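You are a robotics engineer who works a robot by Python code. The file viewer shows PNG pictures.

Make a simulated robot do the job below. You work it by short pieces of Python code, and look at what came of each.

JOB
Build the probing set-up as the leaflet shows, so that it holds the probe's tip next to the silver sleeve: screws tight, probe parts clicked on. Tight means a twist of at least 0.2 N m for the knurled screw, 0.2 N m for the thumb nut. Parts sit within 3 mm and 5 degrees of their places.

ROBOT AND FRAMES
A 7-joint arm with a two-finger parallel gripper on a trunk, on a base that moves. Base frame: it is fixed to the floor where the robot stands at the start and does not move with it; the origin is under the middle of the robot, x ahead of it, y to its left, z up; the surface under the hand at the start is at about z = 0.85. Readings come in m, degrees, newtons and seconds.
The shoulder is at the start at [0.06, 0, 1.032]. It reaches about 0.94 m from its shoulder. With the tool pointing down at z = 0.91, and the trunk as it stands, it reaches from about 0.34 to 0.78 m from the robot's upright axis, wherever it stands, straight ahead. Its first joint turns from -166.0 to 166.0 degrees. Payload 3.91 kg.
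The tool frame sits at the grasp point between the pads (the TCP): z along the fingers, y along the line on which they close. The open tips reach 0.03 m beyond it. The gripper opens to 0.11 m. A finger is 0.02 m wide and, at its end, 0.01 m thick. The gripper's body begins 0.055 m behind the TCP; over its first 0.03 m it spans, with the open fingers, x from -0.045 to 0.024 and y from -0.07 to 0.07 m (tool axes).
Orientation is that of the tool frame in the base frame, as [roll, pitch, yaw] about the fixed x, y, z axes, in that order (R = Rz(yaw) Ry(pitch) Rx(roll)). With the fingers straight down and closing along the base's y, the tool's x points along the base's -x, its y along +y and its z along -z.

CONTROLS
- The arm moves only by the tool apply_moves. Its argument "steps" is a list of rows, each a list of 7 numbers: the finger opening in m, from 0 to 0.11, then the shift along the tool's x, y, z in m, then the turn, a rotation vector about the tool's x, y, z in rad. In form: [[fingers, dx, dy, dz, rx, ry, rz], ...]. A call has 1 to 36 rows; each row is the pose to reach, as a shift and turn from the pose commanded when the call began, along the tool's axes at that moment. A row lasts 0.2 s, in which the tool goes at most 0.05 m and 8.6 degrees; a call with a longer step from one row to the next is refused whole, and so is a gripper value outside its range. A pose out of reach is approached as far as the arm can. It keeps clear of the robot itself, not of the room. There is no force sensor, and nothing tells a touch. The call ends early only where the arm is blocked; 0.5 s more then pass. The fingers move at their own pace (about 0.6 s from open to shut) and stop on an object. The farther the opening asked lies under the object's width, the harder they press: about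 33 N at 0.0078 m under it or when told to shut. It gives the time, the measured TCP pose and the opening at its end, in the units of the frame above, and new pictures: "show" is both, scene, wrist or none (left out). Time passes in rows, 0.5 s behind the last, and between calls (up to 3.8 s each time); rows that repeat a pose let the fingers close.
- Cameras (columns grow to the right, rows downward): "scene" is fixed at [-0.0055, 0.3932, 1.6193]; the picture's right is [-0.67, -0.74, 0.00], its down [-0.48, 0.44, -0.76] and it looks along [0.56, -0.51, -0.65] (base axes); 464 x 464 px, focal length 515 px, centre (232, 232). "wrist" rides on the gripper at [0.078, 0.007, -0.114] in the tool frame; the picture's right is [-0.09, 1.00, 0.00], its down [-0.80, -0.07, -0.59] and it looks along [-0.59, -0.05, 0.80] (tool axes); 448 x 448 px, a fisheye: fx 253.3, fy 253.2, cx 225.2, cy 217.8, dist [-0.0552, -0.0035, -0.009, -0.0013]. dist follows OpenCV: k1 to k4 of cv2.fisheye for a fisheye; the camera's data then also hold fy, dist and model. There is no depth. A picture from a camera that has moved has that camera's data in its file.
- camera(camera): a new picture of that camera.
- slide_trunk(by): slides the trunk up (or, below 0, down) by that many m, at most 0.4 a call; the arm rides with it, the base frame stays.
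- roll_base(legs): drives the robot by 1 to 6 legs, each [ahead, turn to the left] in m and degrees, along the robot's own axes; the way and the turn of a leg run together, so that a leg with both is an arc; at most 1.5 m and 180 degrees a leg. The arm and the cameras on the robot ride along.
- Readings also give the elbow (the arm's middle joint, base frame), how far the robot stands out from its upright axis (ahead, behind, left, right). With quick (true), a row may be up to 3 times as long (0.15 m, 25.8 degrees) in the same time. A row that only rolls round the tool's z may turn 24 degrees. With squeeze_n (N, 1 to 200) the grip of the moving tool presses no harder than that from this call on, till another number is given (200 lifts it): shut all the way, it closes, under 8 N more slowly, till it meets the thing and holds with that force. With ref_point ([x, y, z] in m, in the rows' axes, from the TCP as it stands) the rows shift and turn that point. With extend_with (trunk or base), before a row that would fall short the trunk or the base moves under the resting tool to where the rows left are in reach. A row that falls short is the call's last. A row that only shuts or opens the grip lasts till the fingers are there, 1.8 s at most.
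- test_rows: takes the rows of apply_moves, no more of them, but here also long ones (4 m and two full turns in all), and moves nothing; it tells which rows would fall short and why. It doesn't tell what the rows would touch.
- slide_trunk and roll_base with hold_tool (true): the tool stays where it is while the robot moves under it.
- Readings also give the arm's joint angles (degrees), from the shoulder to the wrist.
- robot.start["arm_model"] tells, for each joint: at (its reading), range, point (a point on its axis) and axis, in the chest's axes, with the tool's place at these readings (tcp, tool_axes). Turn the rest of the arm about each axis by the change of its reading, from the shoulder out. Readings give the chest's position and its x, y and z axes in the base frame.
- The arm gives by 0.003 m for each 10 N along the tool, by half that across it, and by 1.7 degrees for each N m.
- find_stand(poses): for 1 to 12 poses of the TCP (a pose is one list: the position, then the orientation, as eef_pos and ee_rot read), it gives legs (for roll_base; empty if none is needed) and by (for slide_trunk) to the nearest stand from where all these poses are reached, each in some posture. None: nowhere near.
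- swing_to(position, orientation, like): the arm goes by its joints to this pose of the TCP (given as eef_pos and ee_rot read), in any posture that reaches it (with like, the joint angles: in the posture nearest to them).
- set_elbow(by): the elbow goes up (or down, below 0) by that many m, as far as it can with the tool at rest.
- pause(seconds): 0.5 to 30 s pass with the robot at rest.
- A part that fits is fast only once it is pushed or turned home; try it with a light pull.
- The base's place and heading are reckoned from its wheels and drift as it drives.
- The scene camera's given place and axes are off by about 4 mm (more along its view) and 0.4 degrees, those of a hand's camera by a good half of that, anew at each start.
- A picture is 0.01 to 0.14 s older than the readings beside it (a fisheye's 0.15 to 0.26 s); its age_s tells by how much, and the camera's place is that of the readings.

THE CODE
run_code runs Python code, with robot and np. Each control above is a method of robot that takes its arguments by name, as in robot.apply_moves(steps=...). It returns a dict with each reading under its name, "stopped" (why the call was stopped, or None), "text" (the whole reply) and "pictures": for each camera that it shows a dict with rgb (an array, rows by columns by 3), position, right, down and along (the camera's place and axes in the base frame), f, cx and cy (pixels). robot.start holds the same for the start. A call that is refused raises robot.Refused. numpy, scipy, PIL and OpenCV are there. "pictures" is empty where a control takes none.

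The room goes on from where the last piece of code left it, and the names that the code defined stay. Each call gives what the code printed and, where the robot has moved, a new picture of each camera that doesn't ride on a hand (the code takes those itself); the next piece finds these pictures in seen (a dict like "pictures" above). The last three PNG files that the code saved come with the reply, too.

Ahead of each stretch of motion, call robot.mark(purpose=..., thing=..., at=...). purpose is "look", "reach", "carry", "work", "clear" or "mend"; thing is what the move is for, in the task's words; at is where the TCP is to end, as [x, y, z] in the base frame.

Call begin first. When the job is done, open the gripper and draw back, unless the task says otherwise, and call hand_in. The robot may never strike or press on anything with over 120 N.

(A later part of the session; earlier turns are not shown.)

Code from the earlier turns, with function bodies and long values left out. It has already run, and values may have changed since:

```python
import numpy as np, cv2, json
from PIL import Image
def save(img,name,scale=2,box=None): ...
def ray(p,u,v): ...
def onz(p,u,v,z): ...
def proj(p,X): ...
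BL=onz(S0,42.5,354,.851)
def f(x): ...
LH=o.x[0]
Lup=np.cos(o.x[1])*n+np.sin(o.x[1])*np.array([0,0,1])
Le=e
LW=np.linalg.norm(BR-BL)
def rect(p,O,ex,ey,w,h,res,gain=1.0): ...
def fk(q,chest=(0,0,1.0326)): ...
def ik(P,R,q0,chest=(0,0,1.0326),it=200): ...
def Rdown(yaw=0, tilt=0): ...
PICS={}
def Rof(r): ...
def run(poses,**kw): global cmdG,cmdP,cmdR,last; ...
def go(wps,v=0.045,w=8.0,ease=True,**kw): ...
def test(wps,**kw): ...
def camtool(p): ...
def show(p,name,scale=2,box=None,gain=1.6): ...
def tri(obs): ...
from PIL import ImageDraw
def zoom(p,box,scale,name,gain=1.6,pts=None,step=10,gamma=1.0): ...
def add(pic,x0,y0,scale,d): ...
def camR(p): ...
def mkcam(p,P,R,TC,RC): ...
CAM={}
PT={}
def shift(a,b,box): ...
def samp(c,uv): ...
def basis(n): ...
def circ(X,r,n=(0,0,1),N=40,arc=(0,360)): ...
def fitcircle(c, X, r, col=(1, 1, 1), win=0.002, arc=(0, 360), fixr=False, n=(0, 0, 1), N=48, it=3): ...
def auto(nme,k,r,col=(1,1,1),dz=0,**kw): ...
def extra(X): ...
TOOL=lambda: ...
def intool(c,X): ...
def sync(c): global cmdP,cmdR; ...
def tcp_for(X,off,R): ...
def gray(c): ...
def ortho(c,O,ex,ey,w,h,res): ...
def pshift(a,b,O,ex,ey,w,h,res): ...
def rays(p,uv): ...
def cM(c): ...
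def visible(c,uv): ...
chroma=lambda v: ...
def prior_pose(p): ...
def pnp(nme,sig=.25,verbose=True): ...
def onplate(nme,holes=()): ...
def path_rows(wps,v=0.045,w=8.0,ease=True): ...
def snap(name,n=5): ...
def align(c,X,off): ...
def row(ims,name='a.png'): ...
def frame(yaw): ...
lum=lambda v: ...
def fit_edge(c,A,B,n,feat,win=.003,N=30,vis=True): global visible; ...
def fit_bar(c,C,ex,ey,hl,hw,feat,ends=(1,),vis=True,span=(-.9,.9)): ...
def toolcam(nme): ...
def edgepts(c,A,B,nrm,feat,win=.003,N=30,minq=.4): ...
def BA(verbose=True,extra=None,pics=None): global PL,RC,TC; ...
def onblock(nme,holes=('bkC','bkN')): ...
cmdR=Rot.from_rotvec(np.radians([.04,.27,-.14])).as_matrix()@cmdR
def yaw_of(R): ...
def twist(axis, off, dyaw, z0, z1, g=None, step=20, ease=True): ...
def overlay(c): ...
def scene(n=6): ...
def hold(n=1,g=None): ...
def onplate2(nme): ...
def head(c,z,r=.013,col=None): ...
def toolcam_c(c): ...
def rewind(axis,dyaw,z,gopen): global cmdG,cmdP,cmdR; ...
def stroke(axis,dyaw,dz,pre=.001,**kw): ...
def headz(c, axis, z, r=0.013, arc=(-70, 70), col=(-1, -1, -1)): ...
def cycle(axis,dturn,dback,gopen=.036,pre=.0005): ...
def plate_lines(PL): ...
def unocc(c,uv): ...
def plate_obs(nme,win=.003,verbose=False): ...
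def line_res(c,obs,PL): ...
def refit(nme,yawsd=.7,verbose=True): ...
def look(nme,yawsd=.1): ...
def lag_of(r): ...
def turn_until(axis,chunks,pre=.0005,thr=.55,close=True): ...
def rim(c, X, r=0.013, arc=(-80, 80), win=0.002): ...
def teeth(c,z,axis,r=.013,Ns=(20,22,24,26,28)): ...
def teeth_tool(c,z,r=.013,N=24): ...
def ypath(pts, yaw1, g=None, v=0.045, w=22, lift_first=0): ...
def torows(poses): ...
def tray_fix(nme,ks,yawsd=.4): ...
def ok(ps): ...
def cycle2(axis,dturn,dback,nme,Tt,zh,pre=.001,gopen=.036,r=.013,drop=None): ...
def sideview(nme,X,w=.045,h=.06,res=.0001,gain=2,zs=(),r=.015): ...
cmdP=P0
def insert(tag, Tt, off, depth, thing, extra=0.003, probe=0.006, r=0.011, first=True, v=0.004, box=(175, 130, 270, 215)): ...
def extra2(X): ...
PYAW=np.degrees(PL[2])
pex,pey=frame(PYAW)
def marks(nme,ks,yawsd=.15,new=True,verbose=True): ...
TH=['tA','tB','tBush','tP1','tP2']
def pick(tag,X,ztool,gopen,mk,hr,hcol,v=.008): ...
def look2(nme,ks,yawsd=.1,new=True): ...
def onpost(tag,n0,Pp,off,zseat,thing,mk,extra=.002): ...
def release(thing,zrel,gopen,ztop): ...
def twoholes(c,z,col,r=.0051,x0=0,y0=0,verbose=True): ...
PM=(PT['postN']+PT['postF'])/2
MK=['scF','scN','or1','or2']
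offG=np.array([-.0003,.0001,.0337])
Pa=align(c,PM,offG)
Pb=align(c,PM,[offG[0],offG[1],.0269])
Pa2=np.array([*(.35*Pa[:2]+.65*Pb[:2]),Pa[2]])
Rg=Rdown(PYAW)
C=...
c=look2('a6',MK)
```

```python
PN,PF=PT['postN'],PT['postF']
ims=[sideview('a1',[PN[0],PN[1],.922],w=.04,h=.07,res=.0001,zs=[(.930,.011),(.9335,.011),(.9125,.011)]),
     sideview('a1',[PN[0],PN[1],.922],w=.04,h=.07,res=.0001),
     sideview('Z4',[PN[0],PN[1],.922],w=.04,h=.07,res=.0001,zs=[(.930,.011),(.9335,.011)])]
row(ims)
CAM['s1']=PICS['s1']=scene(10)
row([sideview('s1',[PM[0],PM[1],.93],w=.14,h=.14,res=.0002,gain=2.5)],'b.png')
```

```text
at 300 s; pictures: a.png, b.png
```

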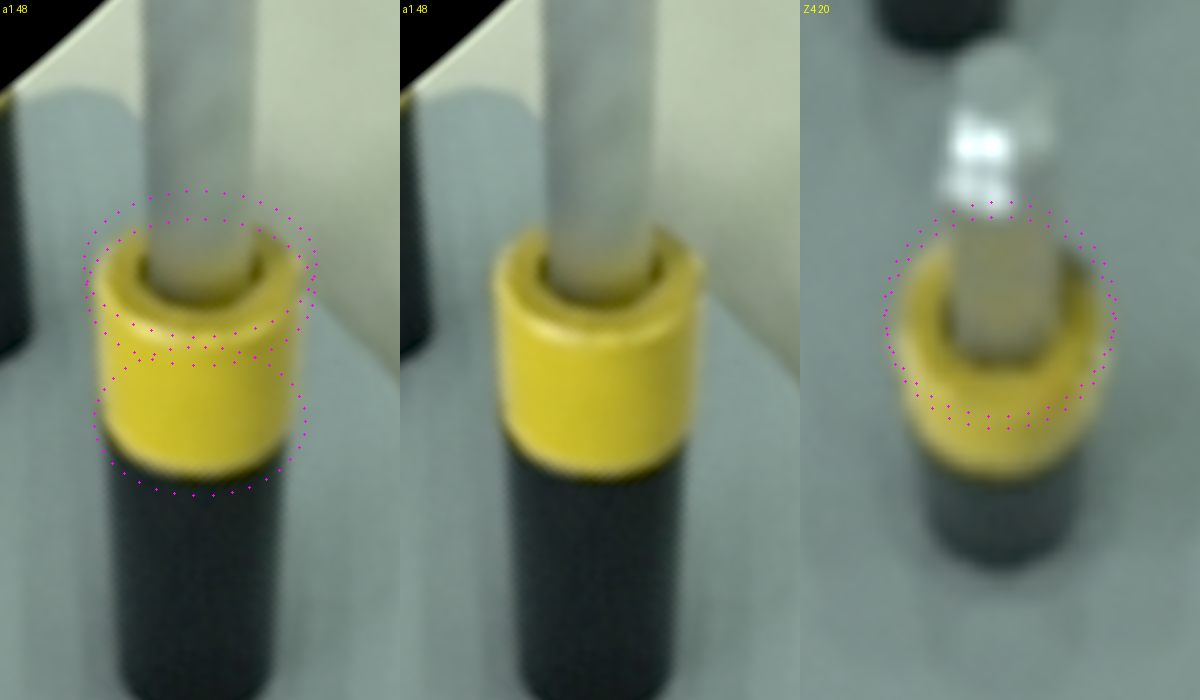

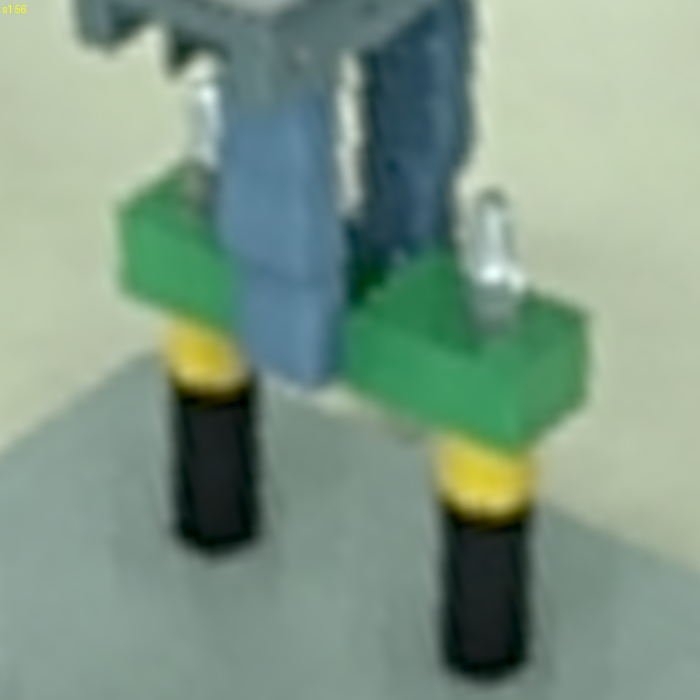

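```python
Xp=np.array([.541,-.075,.886]);L=[]
for k,c_ in CAM.items():
    if not c_.get('model'): continue
    pts=np.array([Xp,Xp+[0,.045,0],Xp-[0,.04,0]])
    d=Xp-np.array(c_['position'])
    if d@np.array(c_['along'])<=0: continue
    uv=proj(c_,pts)
    if visible(c_,uv).all(): L.append((round(np.linalg.norm(d),3),k,np.round(d/np.linalg.norm(d),2).tolist()))
L.sort()
for l in L[:25]: print(l)
```

```text
(np.float64(0.205), 'H2', [0.68, 0.13, -0.72])
(np.float64(0.205), 'H3', [0.68, 0.13, -0.72])
(np.float64(0.225), 'H1', [0.62, 0.12, -0.77])
(np.float64(0.258), 'A2', [0.26, -0.13, -0.96])
(np.float64(0.31), 'C1', [0.28, 0.67, -0.69])
(np.float64(0.321), 'B1', [0.37, -0.61, -0.71])
(np.float64(0.362), 'A1', [0.19, 0.68, -0.71])
at 300 s; pictures: none, as the robot has not moved
```

```python
L=[]
for k,c_ in CAM.items():
    if not c_.get('model'): continue
    d=Xp-np.array(c_['position'])
    if d@np.array(c_['along'])<=0: continue
    uv=proj(c_,np.array([Xp,Xp+[0,.03,0],Xp-[0,.03,0]]))
    v=visible(c_,uv)
    if v.sum()>=1: L.append((round(float(np.linalg.norm(d)),3),k,int(v.sum()),np.round(d/np.linalg.norm(d),2).tolist()))
L.sort()
for l in L[:25]: print(l)
ks=[l[1] for l in L[:8]]
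row([sideview(k,Xp,w=.13,h=.13,res=.00035) for k in ks[:4]],'a.png')
row([sideview(k,Xp,w=.13,h=.13,res=.00035) for k in ks[4:8]],'b.png')
row([sideview(k,Xp,w=.13,h=.13,res=.00035) for k in ['A2','C1','B1','s1']],'c.png')
```

```text
(0.201, 'J2', 2, [0.64, -0.17, -0.75])
(0.205, 'H2', 3, [0.68, 0.13, -0.72])
(0.205, 'H3', 3, [0.68, 0.13, -0.72])
(0.213, 'L2', 2, [0.67, 0.4, -0.62])
(0.213, 'L3', 2, [0.67, 0.4, -0.63])
(0.218, 'J1', 2, [0.6, -0.15, -0.79])
(0.225, 'H1', 3, [0.62, 0.12, -0.77])
(0.231, 'L1', 3, [0.63, 0.37, -0.68])
(0.258, 'A2', 3, [0.26, -0.13, -0.96])
(0.288, 'R1', 1, [0.48, -0.62, -0.62])
(0.31, 'C1', 3, [0.28, 0.67, -0.69])
(0.321, 'B1', 3, [0.37, -0.61, -0.71])
(0.336, 'M6', 1, [0.29, 0.77, -0.56])
(0.336, 'O7', 1, [0.29, 0.77, -0.57])
(0.337, 'M1', 1, [0.29, 0.77, -0.57])
(0.342, 'Q4', 1, [0.28, 0.76, -0.59])
(0.346, 'Q3', 1, [0.28, 0.75, -0.6])
(0.349, 'I12', 2, [-0.3, 0.84, -0.46])
(0.35, 'K8', 2, [-0.01, 0.89, -0.46])
(0.35, 'K9', 2, [-0.01, 0.89, -0.45])
(0.35, 'Q2', 2, [0.27, 0.74, -0.62])
(0.351, 'K7', 2, [-0.01, 0.89, -0.46])
(0.352, 'K5', 3, [-0.0, 0.88, -0.47])
(0.352, 'K6', 2, [-0.01, 0.89, -0.46])
(0.358, 'Q1', 2, [0.27, 0.72, -0.64])
at 300 s; pictures: a.png, b.png, c.png
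```

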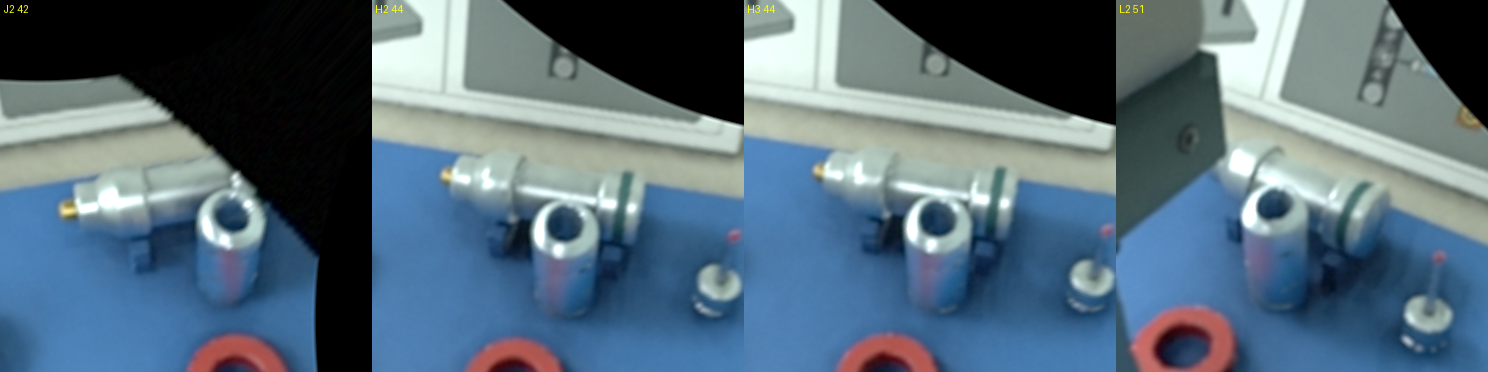

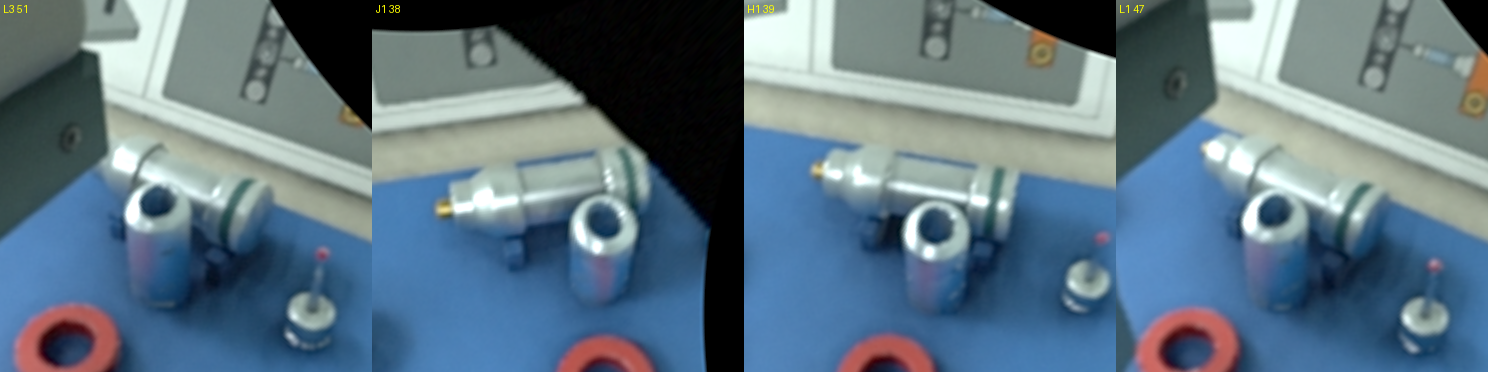

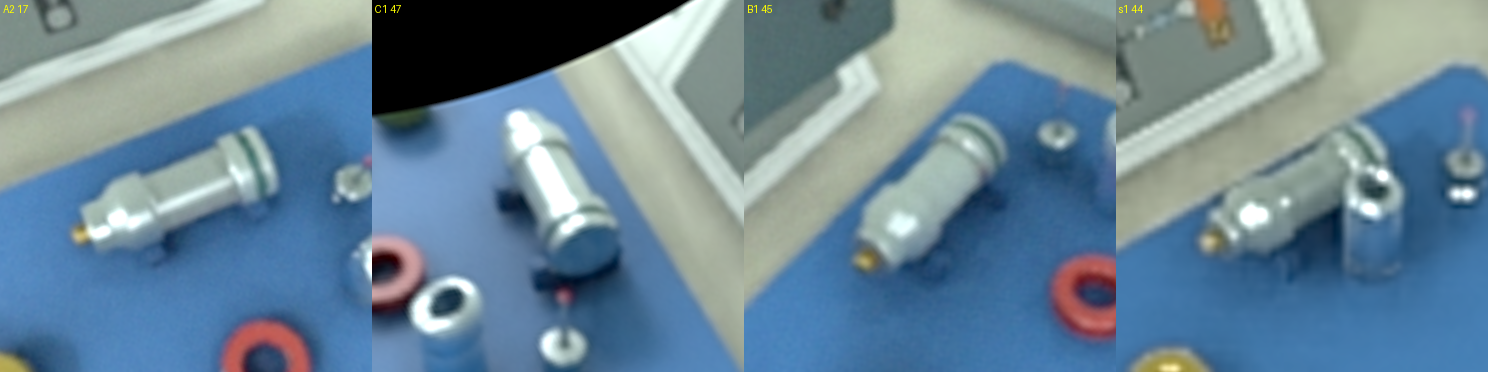

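```python
def axview(nme,O,ax,s0,s1,h=.04,res=.0001,gain=1.8,prof=None,grid=True):
    c=CAM[nme];O=np.array(O,float);ax=np.array(ax,float);ax/=np.linalg.norm(ax)
    d=O-np.array(c['position']);d-=ax*(d@ax);d/=np.linalg.norm(d);b=np.cross(d,ax)
    im=Image.fromarray((np.clip(ortho(c,O+ax*(s0+s1)/2,ax,b,s1-s0,h,res)*gain/255,0,1)**.75*255).astype(np.uint8));dr=ImageDraw.Draw(im)
    dr.text((3,14),nme,fill=(255,255,0))
    if grid:
        for s in np.arange(np.ceil(s0*200)/200,s1,.005):
            x=(s-s0)/res;dr.line([x,0,x,6],fill=(255,255,0));dr.text((x+2,2),'%.0f'%(s*1e3),fill=(255,255,0));dr.line([x,h/2/res-2,x,h/2/res+2],fill=(255,0,255))
    if prof is not None:
        o=np.array(c['position'])
        for s,r in prof:
            P=circ(O+s*ax,r,n=ax,N=36)-o;P=o+P*((O-o)@d/(P@d))[:,None]-O
            for p in P: x,y=(p@ax-s0)/res,(p@b+h/2)/res;dr.ellipse([x-.7,y-.7,x+.7,y+.7],fill=(255,0,255))
    return im
def grid_(ims,n,name):
    w=max(i.width for i in ims);h=max(i.height for i in ims);o=Image.new('RGB',(w*n,h*-(-len(ims)//n)))
    for k,i in enumerate(ims): o.paste(i,(k%n*w,k//n*h))
    o.save(name)
tray_yaw=np.degrees(np.arctan2(*(PT['tP2']-PT['tA'])[[1,0]]));print(tray_yaw)
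axp=-frame(tray_yaw)[0]
grid_([axview(k,PT['ptip'],axp,-.008,.085,res=.00013) for k in['A2','H1','H2','J1','J2','L1','B1','C1']],2,'a.png')
```

```text
87.54045289813202
at 300 s; pictures: a.png
```

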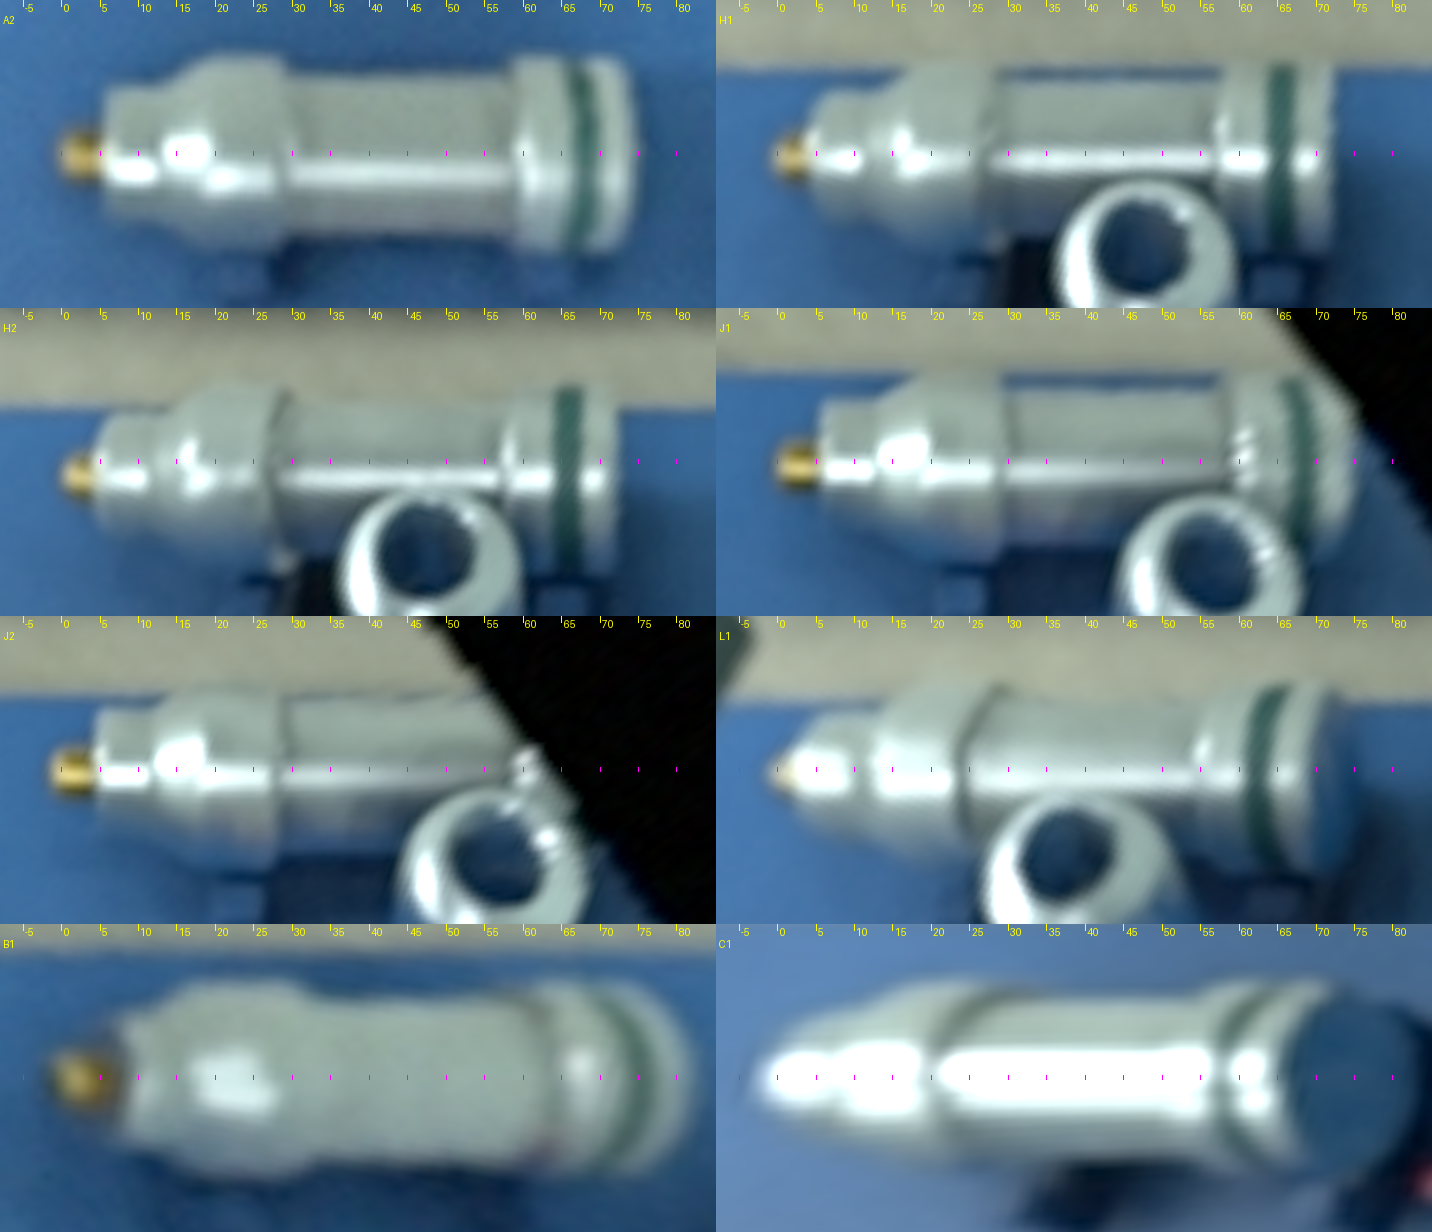

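```python
PT['gTop']=np.array([PM[0],PM[1],.9516])
PA=PT['ptip']+[-.0003,0,-.0003];SG=.0172
Xq=PA+axp*SG;print(Xq)
release('green block',.9675,.04,1.012)
ps=ypath([(cmdP[0]+.003,cmdP[1]+.03,1.025),(Xq[0]-.002,Xq[1]-.09,0.995),(Xq[0],Xq[1]-.01,0.95),(Xq[0],Xq[1],0.938)],tray_yaw,g=.038,v=.042,w=8.3,lift_first=.05)
if ok(ps):
    robot.mark(purpose='reach',thing='probe body',at=[float(Xq[0]),float(Xq[1]),0.909])
    run(ps);YU=tray_yaw
    print(TH)
    c=marks('b1',TH+['nut1','nut2']);show(c,'a.png',2)
```

```text
[ 0.54020255 -0.04954641  0.88594581]
t 301.0 pos [0.5039, -0.4735, 1.011] err mm [-1.1 -0.2 -1. ] deg [-0.1   0.01 -0.37] grip 0.0399 q [-92.7, -57.3, -107.5, 74.2, -53.9, 84.4, -12.6] chest z 1.0325
t 304.1 pos [0.5407, -0.049, 0.9378] err mm [ 0.5  0.5 -0.2] deg [ 0.09 -0.3  -0.24] grip 0.038 q [-112.4, -57.9, -92.2, 121.5, -62.9, 72.0, -38.3] chest z 1.0322
['tA', 'tB', 'tBush', 'tP1', 'tP2']
fit b1 ['tA', 'tB', 'tBush'] [-0.59 -0.66  0.62  0.    0.02  0.07] rms 0.49 Pe [ 0.5397 -0.05    0.9384] Pe-cmd [-0.51 -0.48  0.45]
at 304 s; pictures: scene, a.png
```

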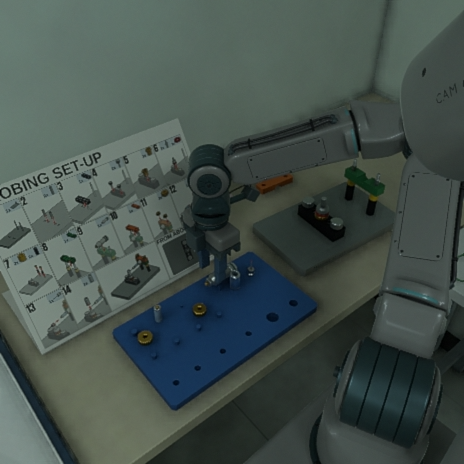

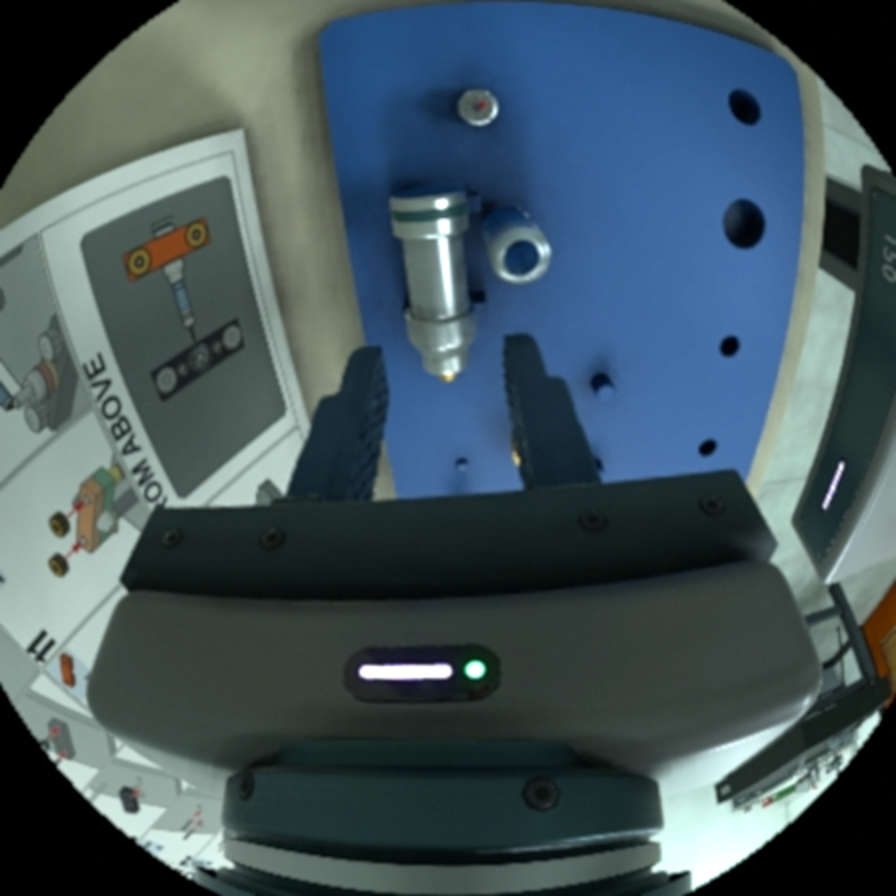

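```python
PROF=[(-.0007,.003),(.0053,.0085),(.019,.0125),(.0285,.0125),(.058,.0125),(.0645,.0125),(.068,.0125),(.0725,.0125)]
grid_([axview('b1',PA,axp,-.012,.085,res=.0001,prof=PROF),axview('b1',PA,axp,-.012,.085,res=.0001)],1,'a.png')
im=rect(CAM['b1'],BL+LH*Lup*.5+Le*LW*.45,Le,-Lup,LW*.56,LH*.52,.00017,1.4);Image.fromarray(im).save('b.png')
row([sideview('b1',PT['ruby']-[0,0,.02],w=.05,h=.05,res=.0001),sideview('b1',PT['sleeve2']-[0,0,.01],w=.05,h=.05,res=.0001)],'c.png')
```

```text
at 304 s; pictures: a.png, b.png, c.png
```

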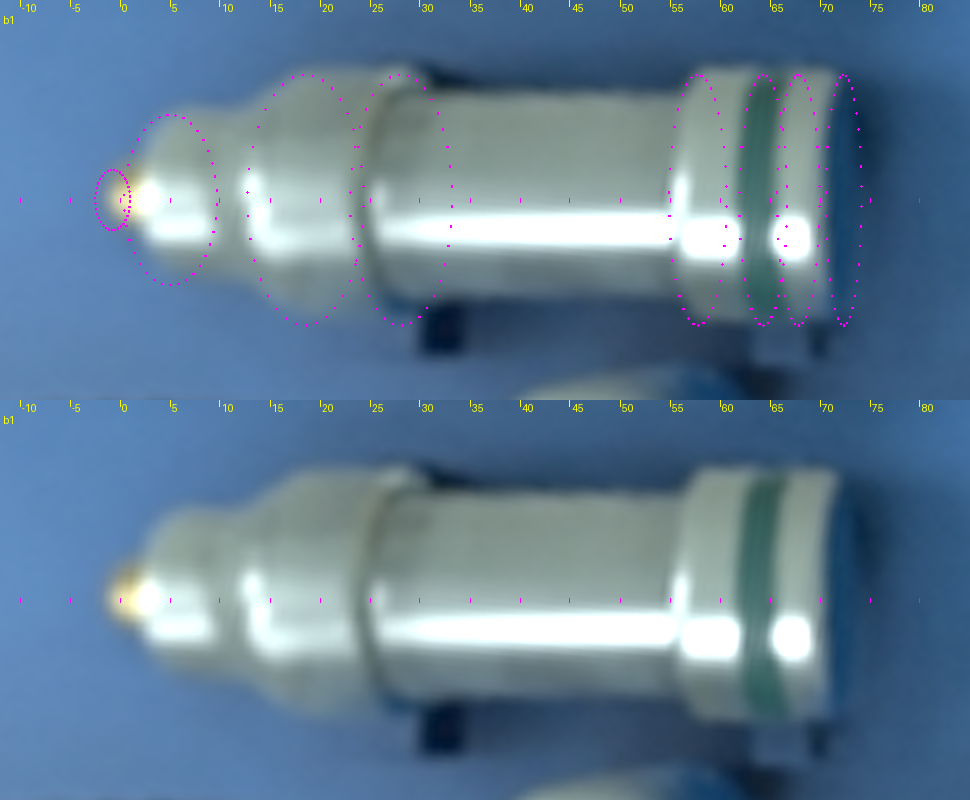

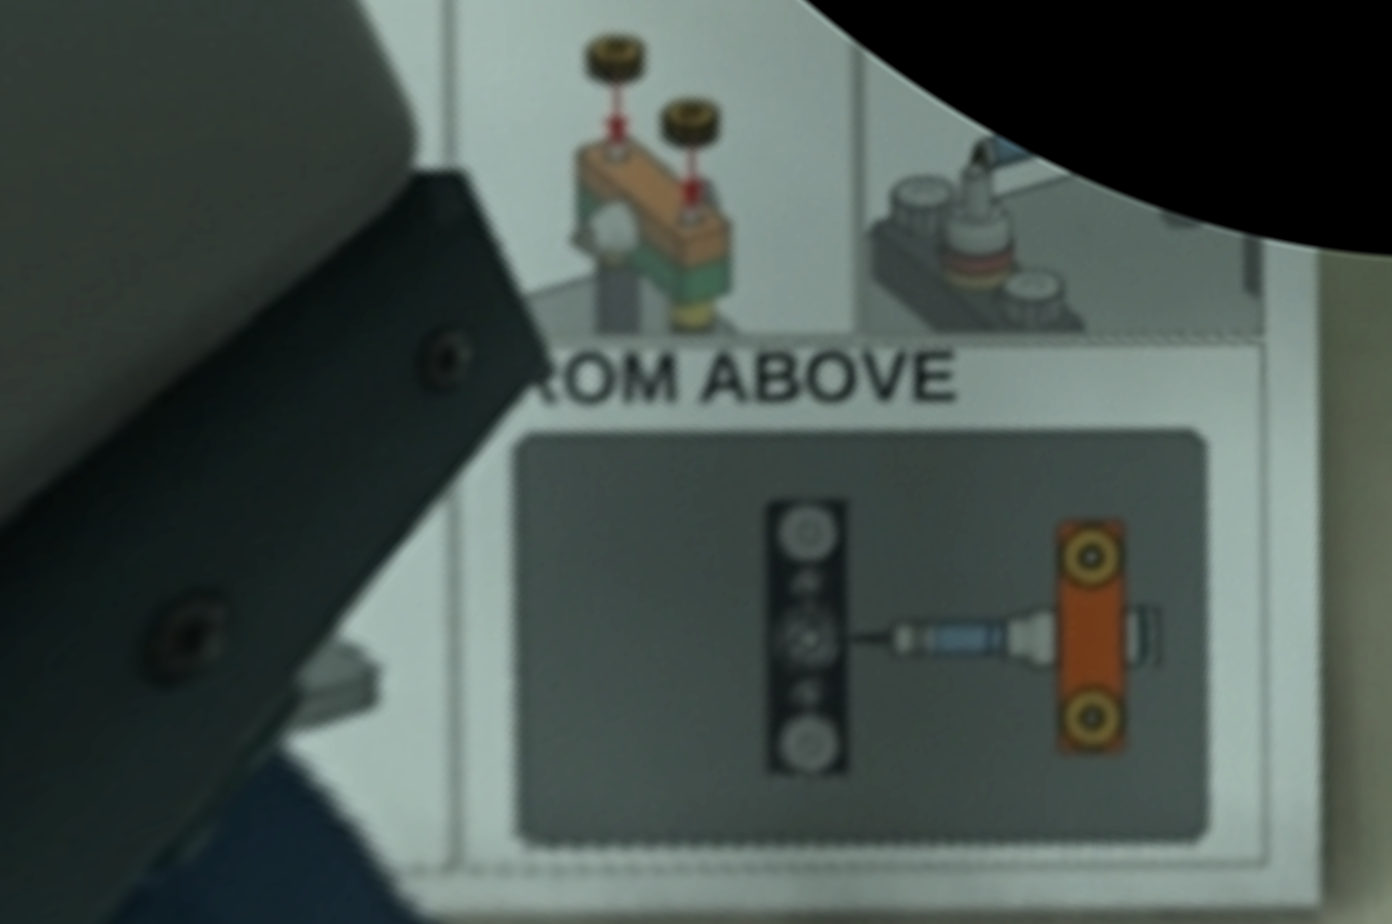

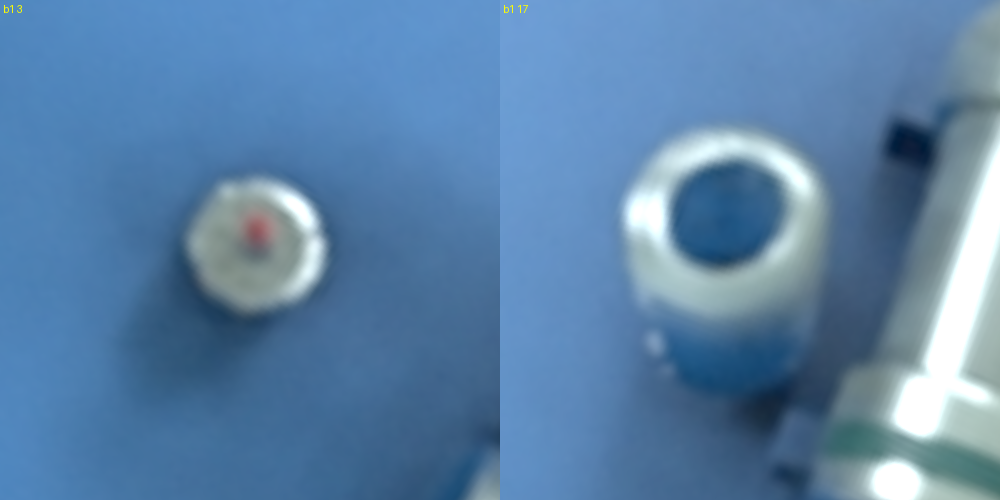

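```python
PA=PA+[.0006,0,0];Xq=PA+axp*SG
c=CAM['b1'];Pg=align(c,Xq,[0,-.0001,.0243]);print(Pg)
go([(Pg+[0,0,.013],None,.038),(Pg,None,.038,.007)])
run(hold(1,0.0))
c=marks('b2',TH+['nut1','nut2']);print('grip point in tool',(intool(c,Xq)*1e3).round(2),'waist centre',(intool(c,PA+axp*.0435)*1e3).round(2))
show(c,'a.png',2)
grid_([axview('b2',PA,axp,-.012,.085,res=.0001,prof=PROF),axview('b2',PA,axp,-.012,.085,res=.0001)],1,'b.png')
```

```text
[ 0.54110371 -0.04909348  0.90979919]
t 305.3 pos [0.5417, -0.0501, 0.9099] err mm [ 0.6 -1.   0.1] deg [ 0.19 -0.21  0.16] grip 0.038 q [-113.8, -59.5, -95.8, 122.6, -66.1, 69.5, -37.2] chest z 1.0322
t 305.9 pos [0.5417, -0.0502, 0.9098] err mm [ 0.6 -1.1  0. ] deg [ 0.09 -0.2  -0.04] grip 0.024 q [-113.8, -59.5, -95.8, 122.6, -66.1, 69.5, -37.1] chest z 1.0322
fit b2 ['tA', 'tBush'] [-0.35 -0.33  0.16 -0.    0.01  0.04] rms 0.16 Pe [ 0.5407 -0.0502  0.9106] Pe-cmd [-0.44 -1.09  0.81]
grip point in tool [-0.6  -0.03 24.66] waist centre [25.7  -0.   24.61]
at 306 s; pictures: scene, a.png, b.png
```

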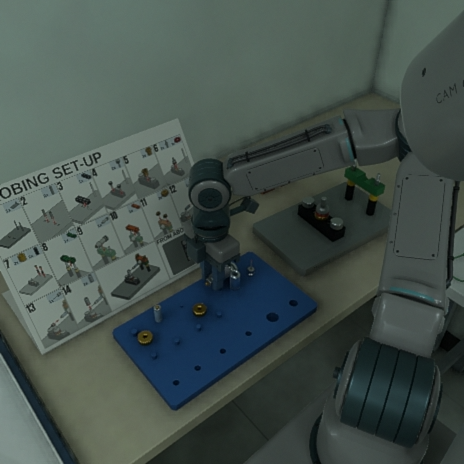

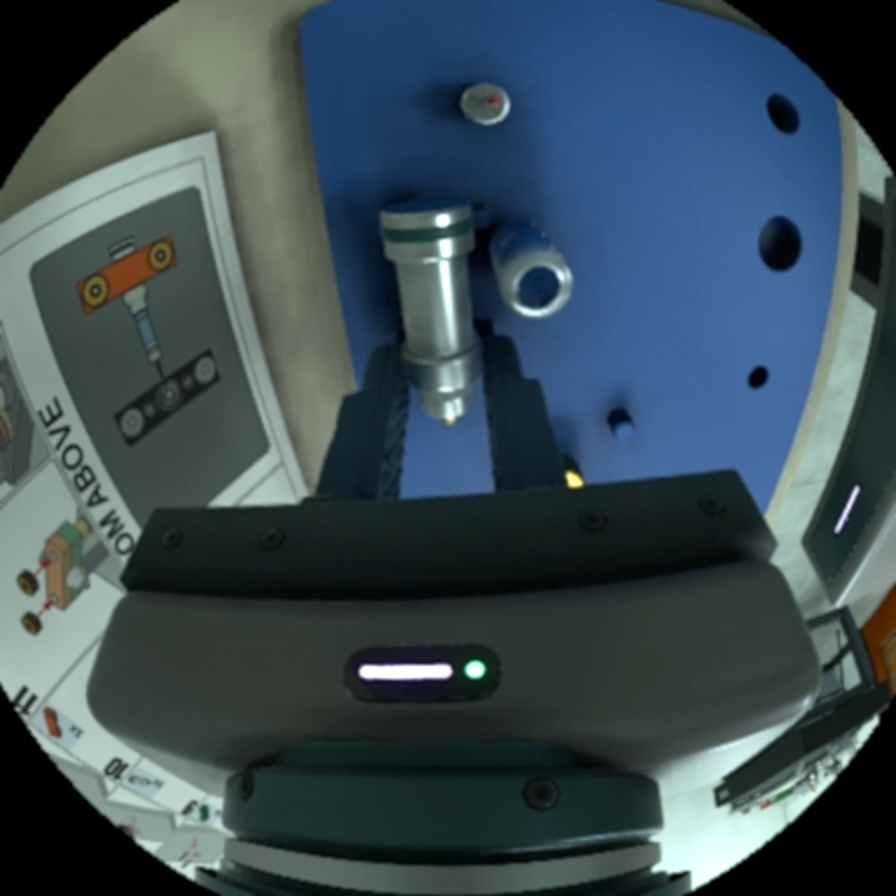

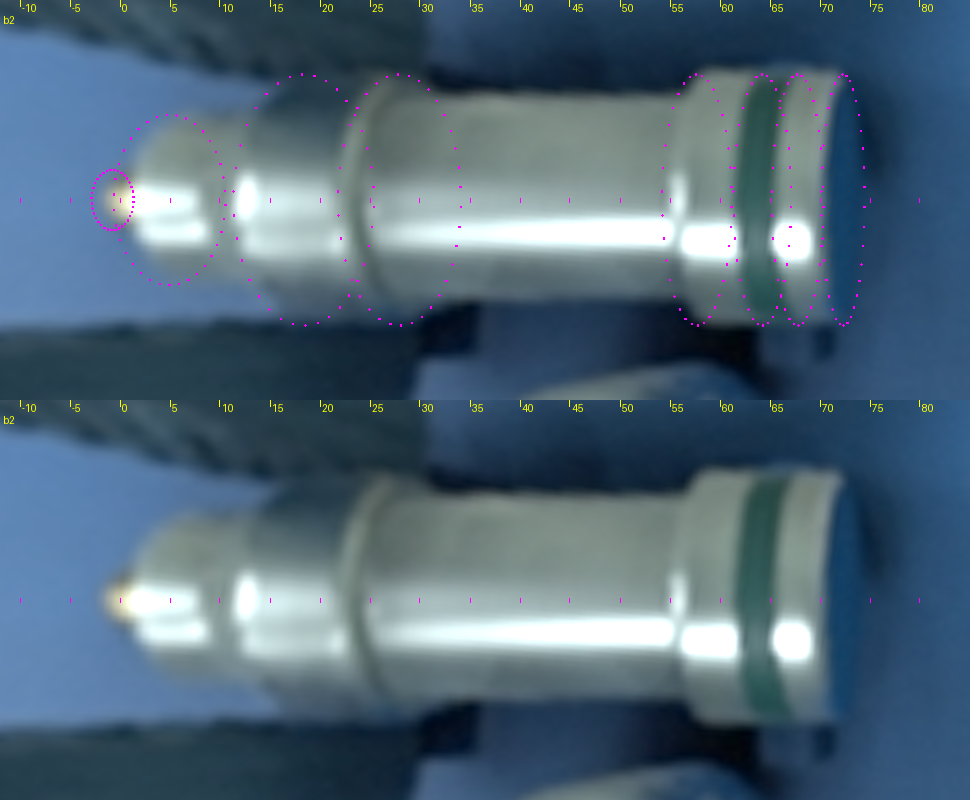

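```python
offP=np.array([.0256,-.0001,.0246]);yP=PYAW+90
Ph=PT['gTop']+[0,0,.0158]-Rdown(yP)@offP;print(Ph)
ps=ypath([(cmdP[0]+.001,cmdP[1],0.955),(cmdP[0]-.002,cmdP[1]-.04,0.995),(Ph[0]+.004,Ph[1]+.03,1.012),(Ph[0],Ph[1]+.004,1.004),Ph],yP,v=.036,w=8.3,lift_first=.12)
# a gentle first lift
ps=[(cmdP+[0,0,.006],cmdR.copy(),0.0)]+ps
if ok(ps):
    robot.mark(purpose='carry',thing='probe body',at=list(map(float,Ph)))
    run(ps);YU=yP
    c=look2('b3',MK);show(c,'a.png',2)
    print('groove top in tool',(intool(c,PT['gTop'])*1e3).round(2))
    CAM['t']=toolcam('b3');O=offP-[.0435,0,0]
    grid_([axview('t',O,[1,0,0],-.012,.085,res=.0001,prof=PROF),axview('t',O,[1,0,0],-.012,.085,res=.0001)],1,'b.png')
```

```text
[ 0.50858088 -0.44776708  0.992     ]
t 309.6 pos [0.5106, -0.4489, 0.9906] err mm [ 2.  -1.1 -1.4] deg [ 0.09 -0.11  0.23] grip 0.024 q [-89.9, -67.3, -93.2, 80.2, -67.1, 90.8, -93.4] chest z 1.0309
or1 [-0.   0.2] 9.2 0.18  | or2 [ 0.1 -0. ] 8.6 0.15 x | 
fit b3 [-0.46 -0.82 -0.28 -0.02  0.02 -0.02] rms 0.15 [(0, 19), (1, 22), (3, 40)] Pe [ 0.5092 -0.4494  0.9905] Pe-cmd [ 0.61 -1.66 -1.49]
groove top in tool [24.04  0.88 38.9 ]
at 310 s; pictures: scene, a.png, b.png
```

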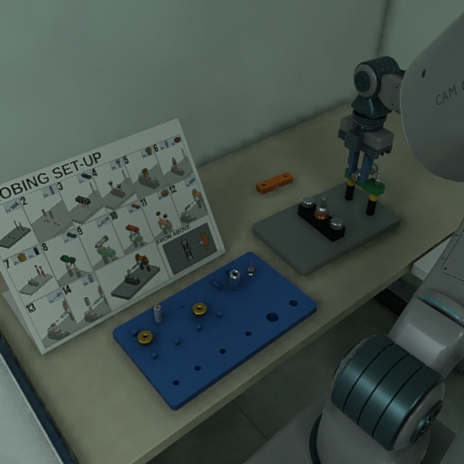

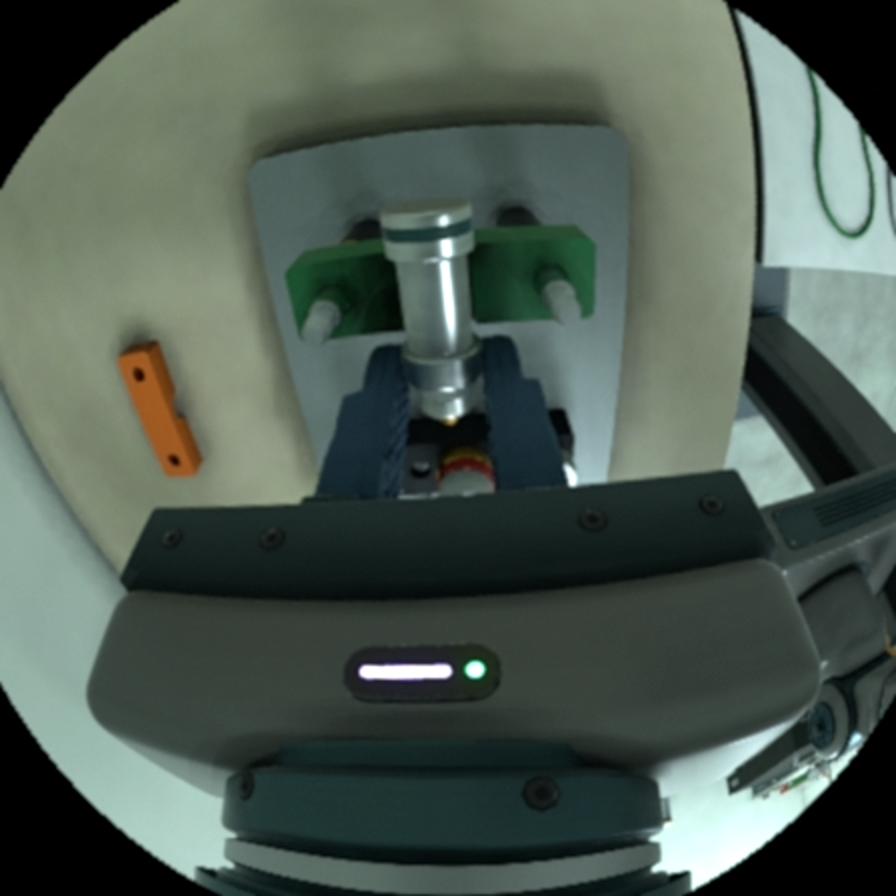

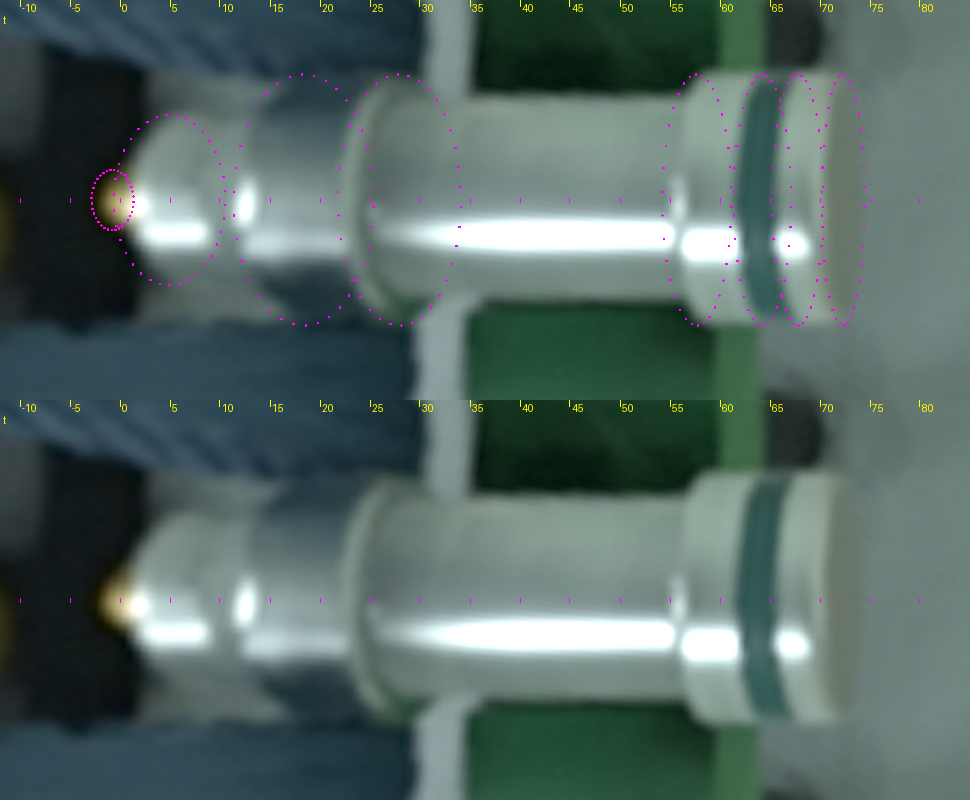

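```python
c=CAM['b3']
def orthoim(c,O,ex,ey,w,h,res,gain=2,lines=(),circs=()):
    im=Image.fromarray((np.clip(ortho(c,O,ex,ey,w,h,res)*gain/255,0,1)**.7*255).astype(np.uint8));dr=ImageDraw.Draw(im)
    T=lambda x,y:((x+w/2)/res,(y+h/2)/res)
    for x0,y0,x1,y1 in lines:
        for t in np.linspace(0,1,max(2,int(np.hypot(x1-x0,y1-y0)/.001)+1)):
            x,y=T(x0+(x1-x0)*t,y0+(y1-y0)*t);dr.ellipse([x-.8,y-.8,x+.8,y+.8],fill=(255,0,255))
    for x0,y0,r in circs:
        for t in np.linspace(0,2*np.pi,30):
            x,y=T(x0+r*np.cos(t),y0+r*np.sin(t));dr.ellipse([x-.8,y-.8,x+.8,y+.8],fill=(255,0,255))
    return im
box=[(-.05,-.014,.05,-.014),(-.05,.014,.05,.014),(-.05,-.014,-.05,.014),(.05,-.014,.05,.014),(-.0105,-.014,-.0105,.014),(.0105,-.014,.0105,.014)]
cs=[(-.035,0,.0052),(.035,0,.0052)]
i1=orthoim(c,PT['gTop'],pex,-pey,.12,.045,.0001,lines=box,circs=cs)
i2=orthoim(toolcam('a4'),[-.0003,.0002,.0159],[1,0,0],[0,1,0],.12,.045,.0001,lines=box,circs=cs)
i3=orthoim(CAM['b3'],[*(PT['or1'][:2]+PT['or2'][:2])/2,.863],(PT['or2']-PT['or1'])/np.linalg.norm(PT['or2']-PT['or1']),np.cross([0,0,-1],(PT['or2']-PT['or1'])/np.linalg.norm(PT['or2']-PT['or1'])),.12,.05,.0001,lines=box,circs=cs)
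grid_([i1,i2,i3],1,'a.png')
```

```text
at 310 s; pictures: a.png
```

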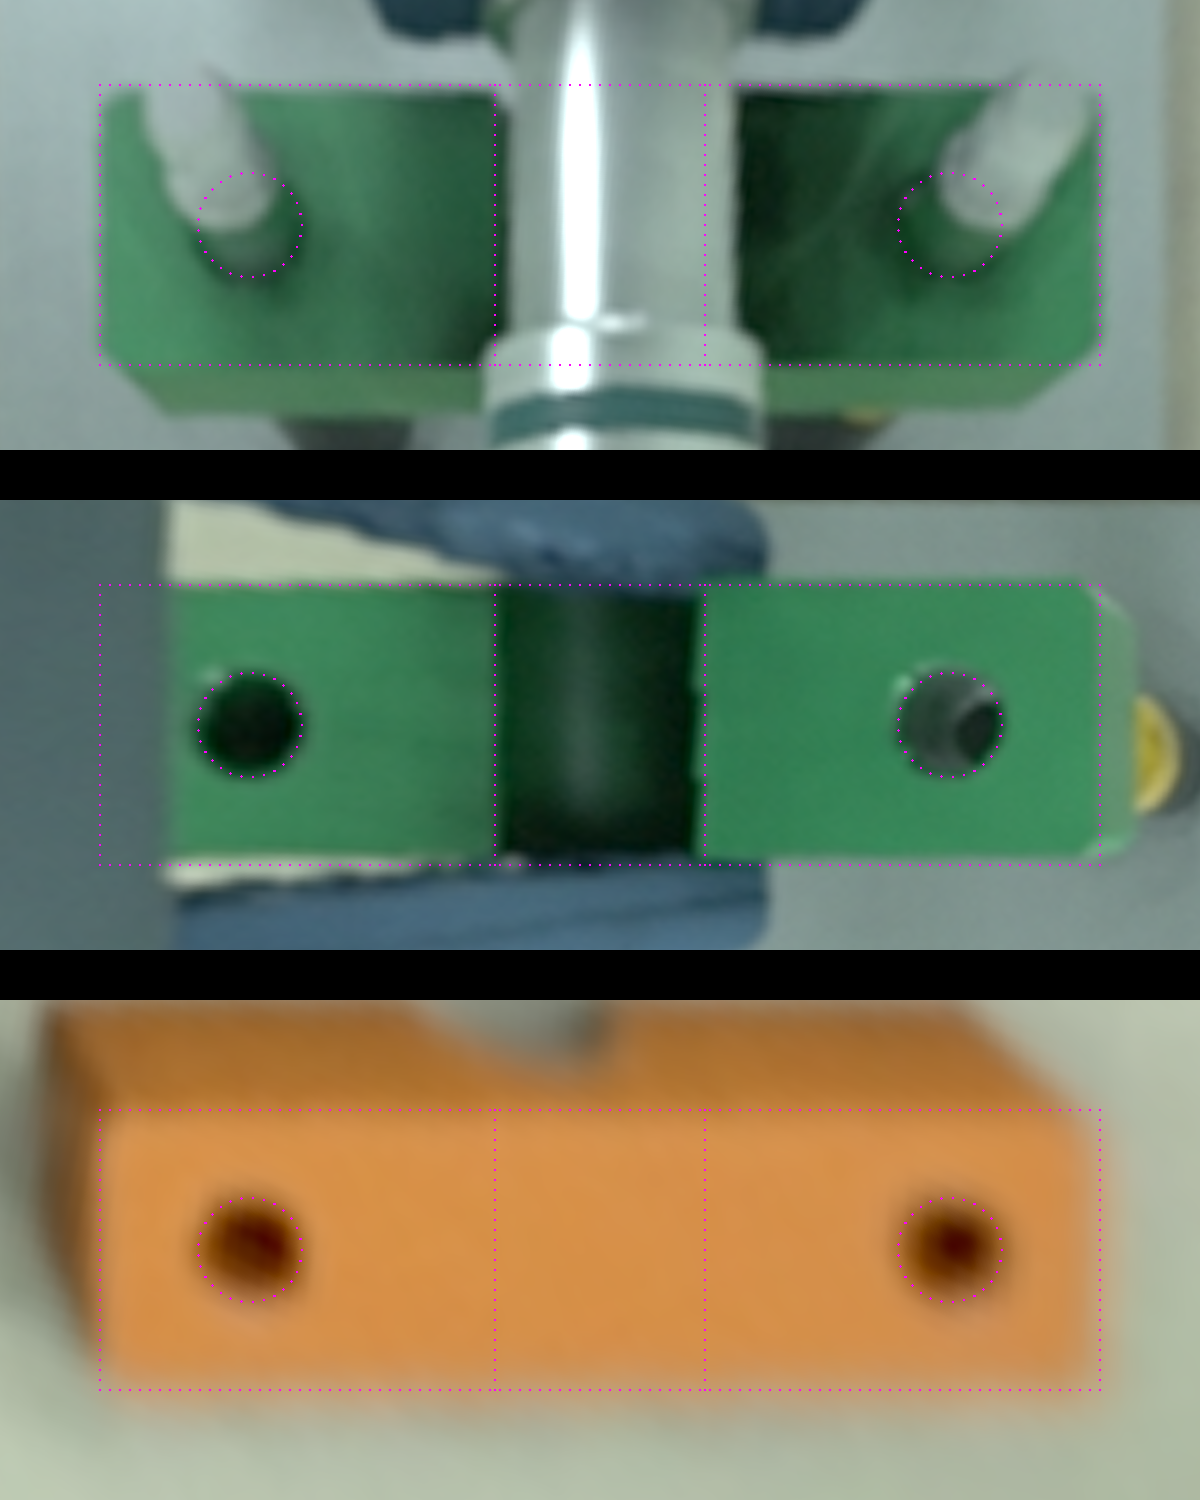

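```python
Gc=PT['gTop']-.0004*pey;offP=np.array([.0255,0,.0246])
Pa=align(c,Gc,offP);print(Pa,cmdP)
robot.mark(purpose='carry',thing='probe body',at=list(map(float,Pa+[0,0,.002])))
go([(Pa+[0,0,.0135],None,None),(Pa+[0,0,.006],None,None,.003)],ease=False)
c=look2('b4',['or1']);print('groove top in tool',(intool(c,Gc)*1e3).round(2),'want',offP*1e3)
CAM['t']=toolcam('b4');O=offP-[.0435,0,0]
grid_([axview('t',O,[1,0,0],-.012,.085,res=.0001,prof=PROF),orthoim(c,PT['gTop'],pex,-pey,.12,.045,.0001,lines=box,circs=cs)],1,'b.png')
```

```text
[ 0.50785652 -0.44660568  0.97770072] [ 0.50858088 -0.44776708  0.992     ]
t 310.7 pos [0.5081, -0.4477, 0.9831] err mm [ 0.2 -1.1 -0.6] deg [ 0.09 -0.11  0.23] grip 0.024 q [-89.5, -67.8, -93.5, 81.2, -67.4, 90.0, -92.9] chest z 1.0309
or1 [-1.  -0.6] 9.5 0.11  | 
fit b4 [ 0.06  0.28  1.12  0.01 -0.03  0.03] rms 0.18 [(0, 19), (1, 22), (3, 40)] Pe [ 0.5082 -0.448   0.984 ] Pe-cmd [ 0.3  -1.37  0.3 ]
groove top in tool [25.81 -0.29 32.35] want [25.5  0.  24.6]
at 311 s; pictures: scene, b.png
```

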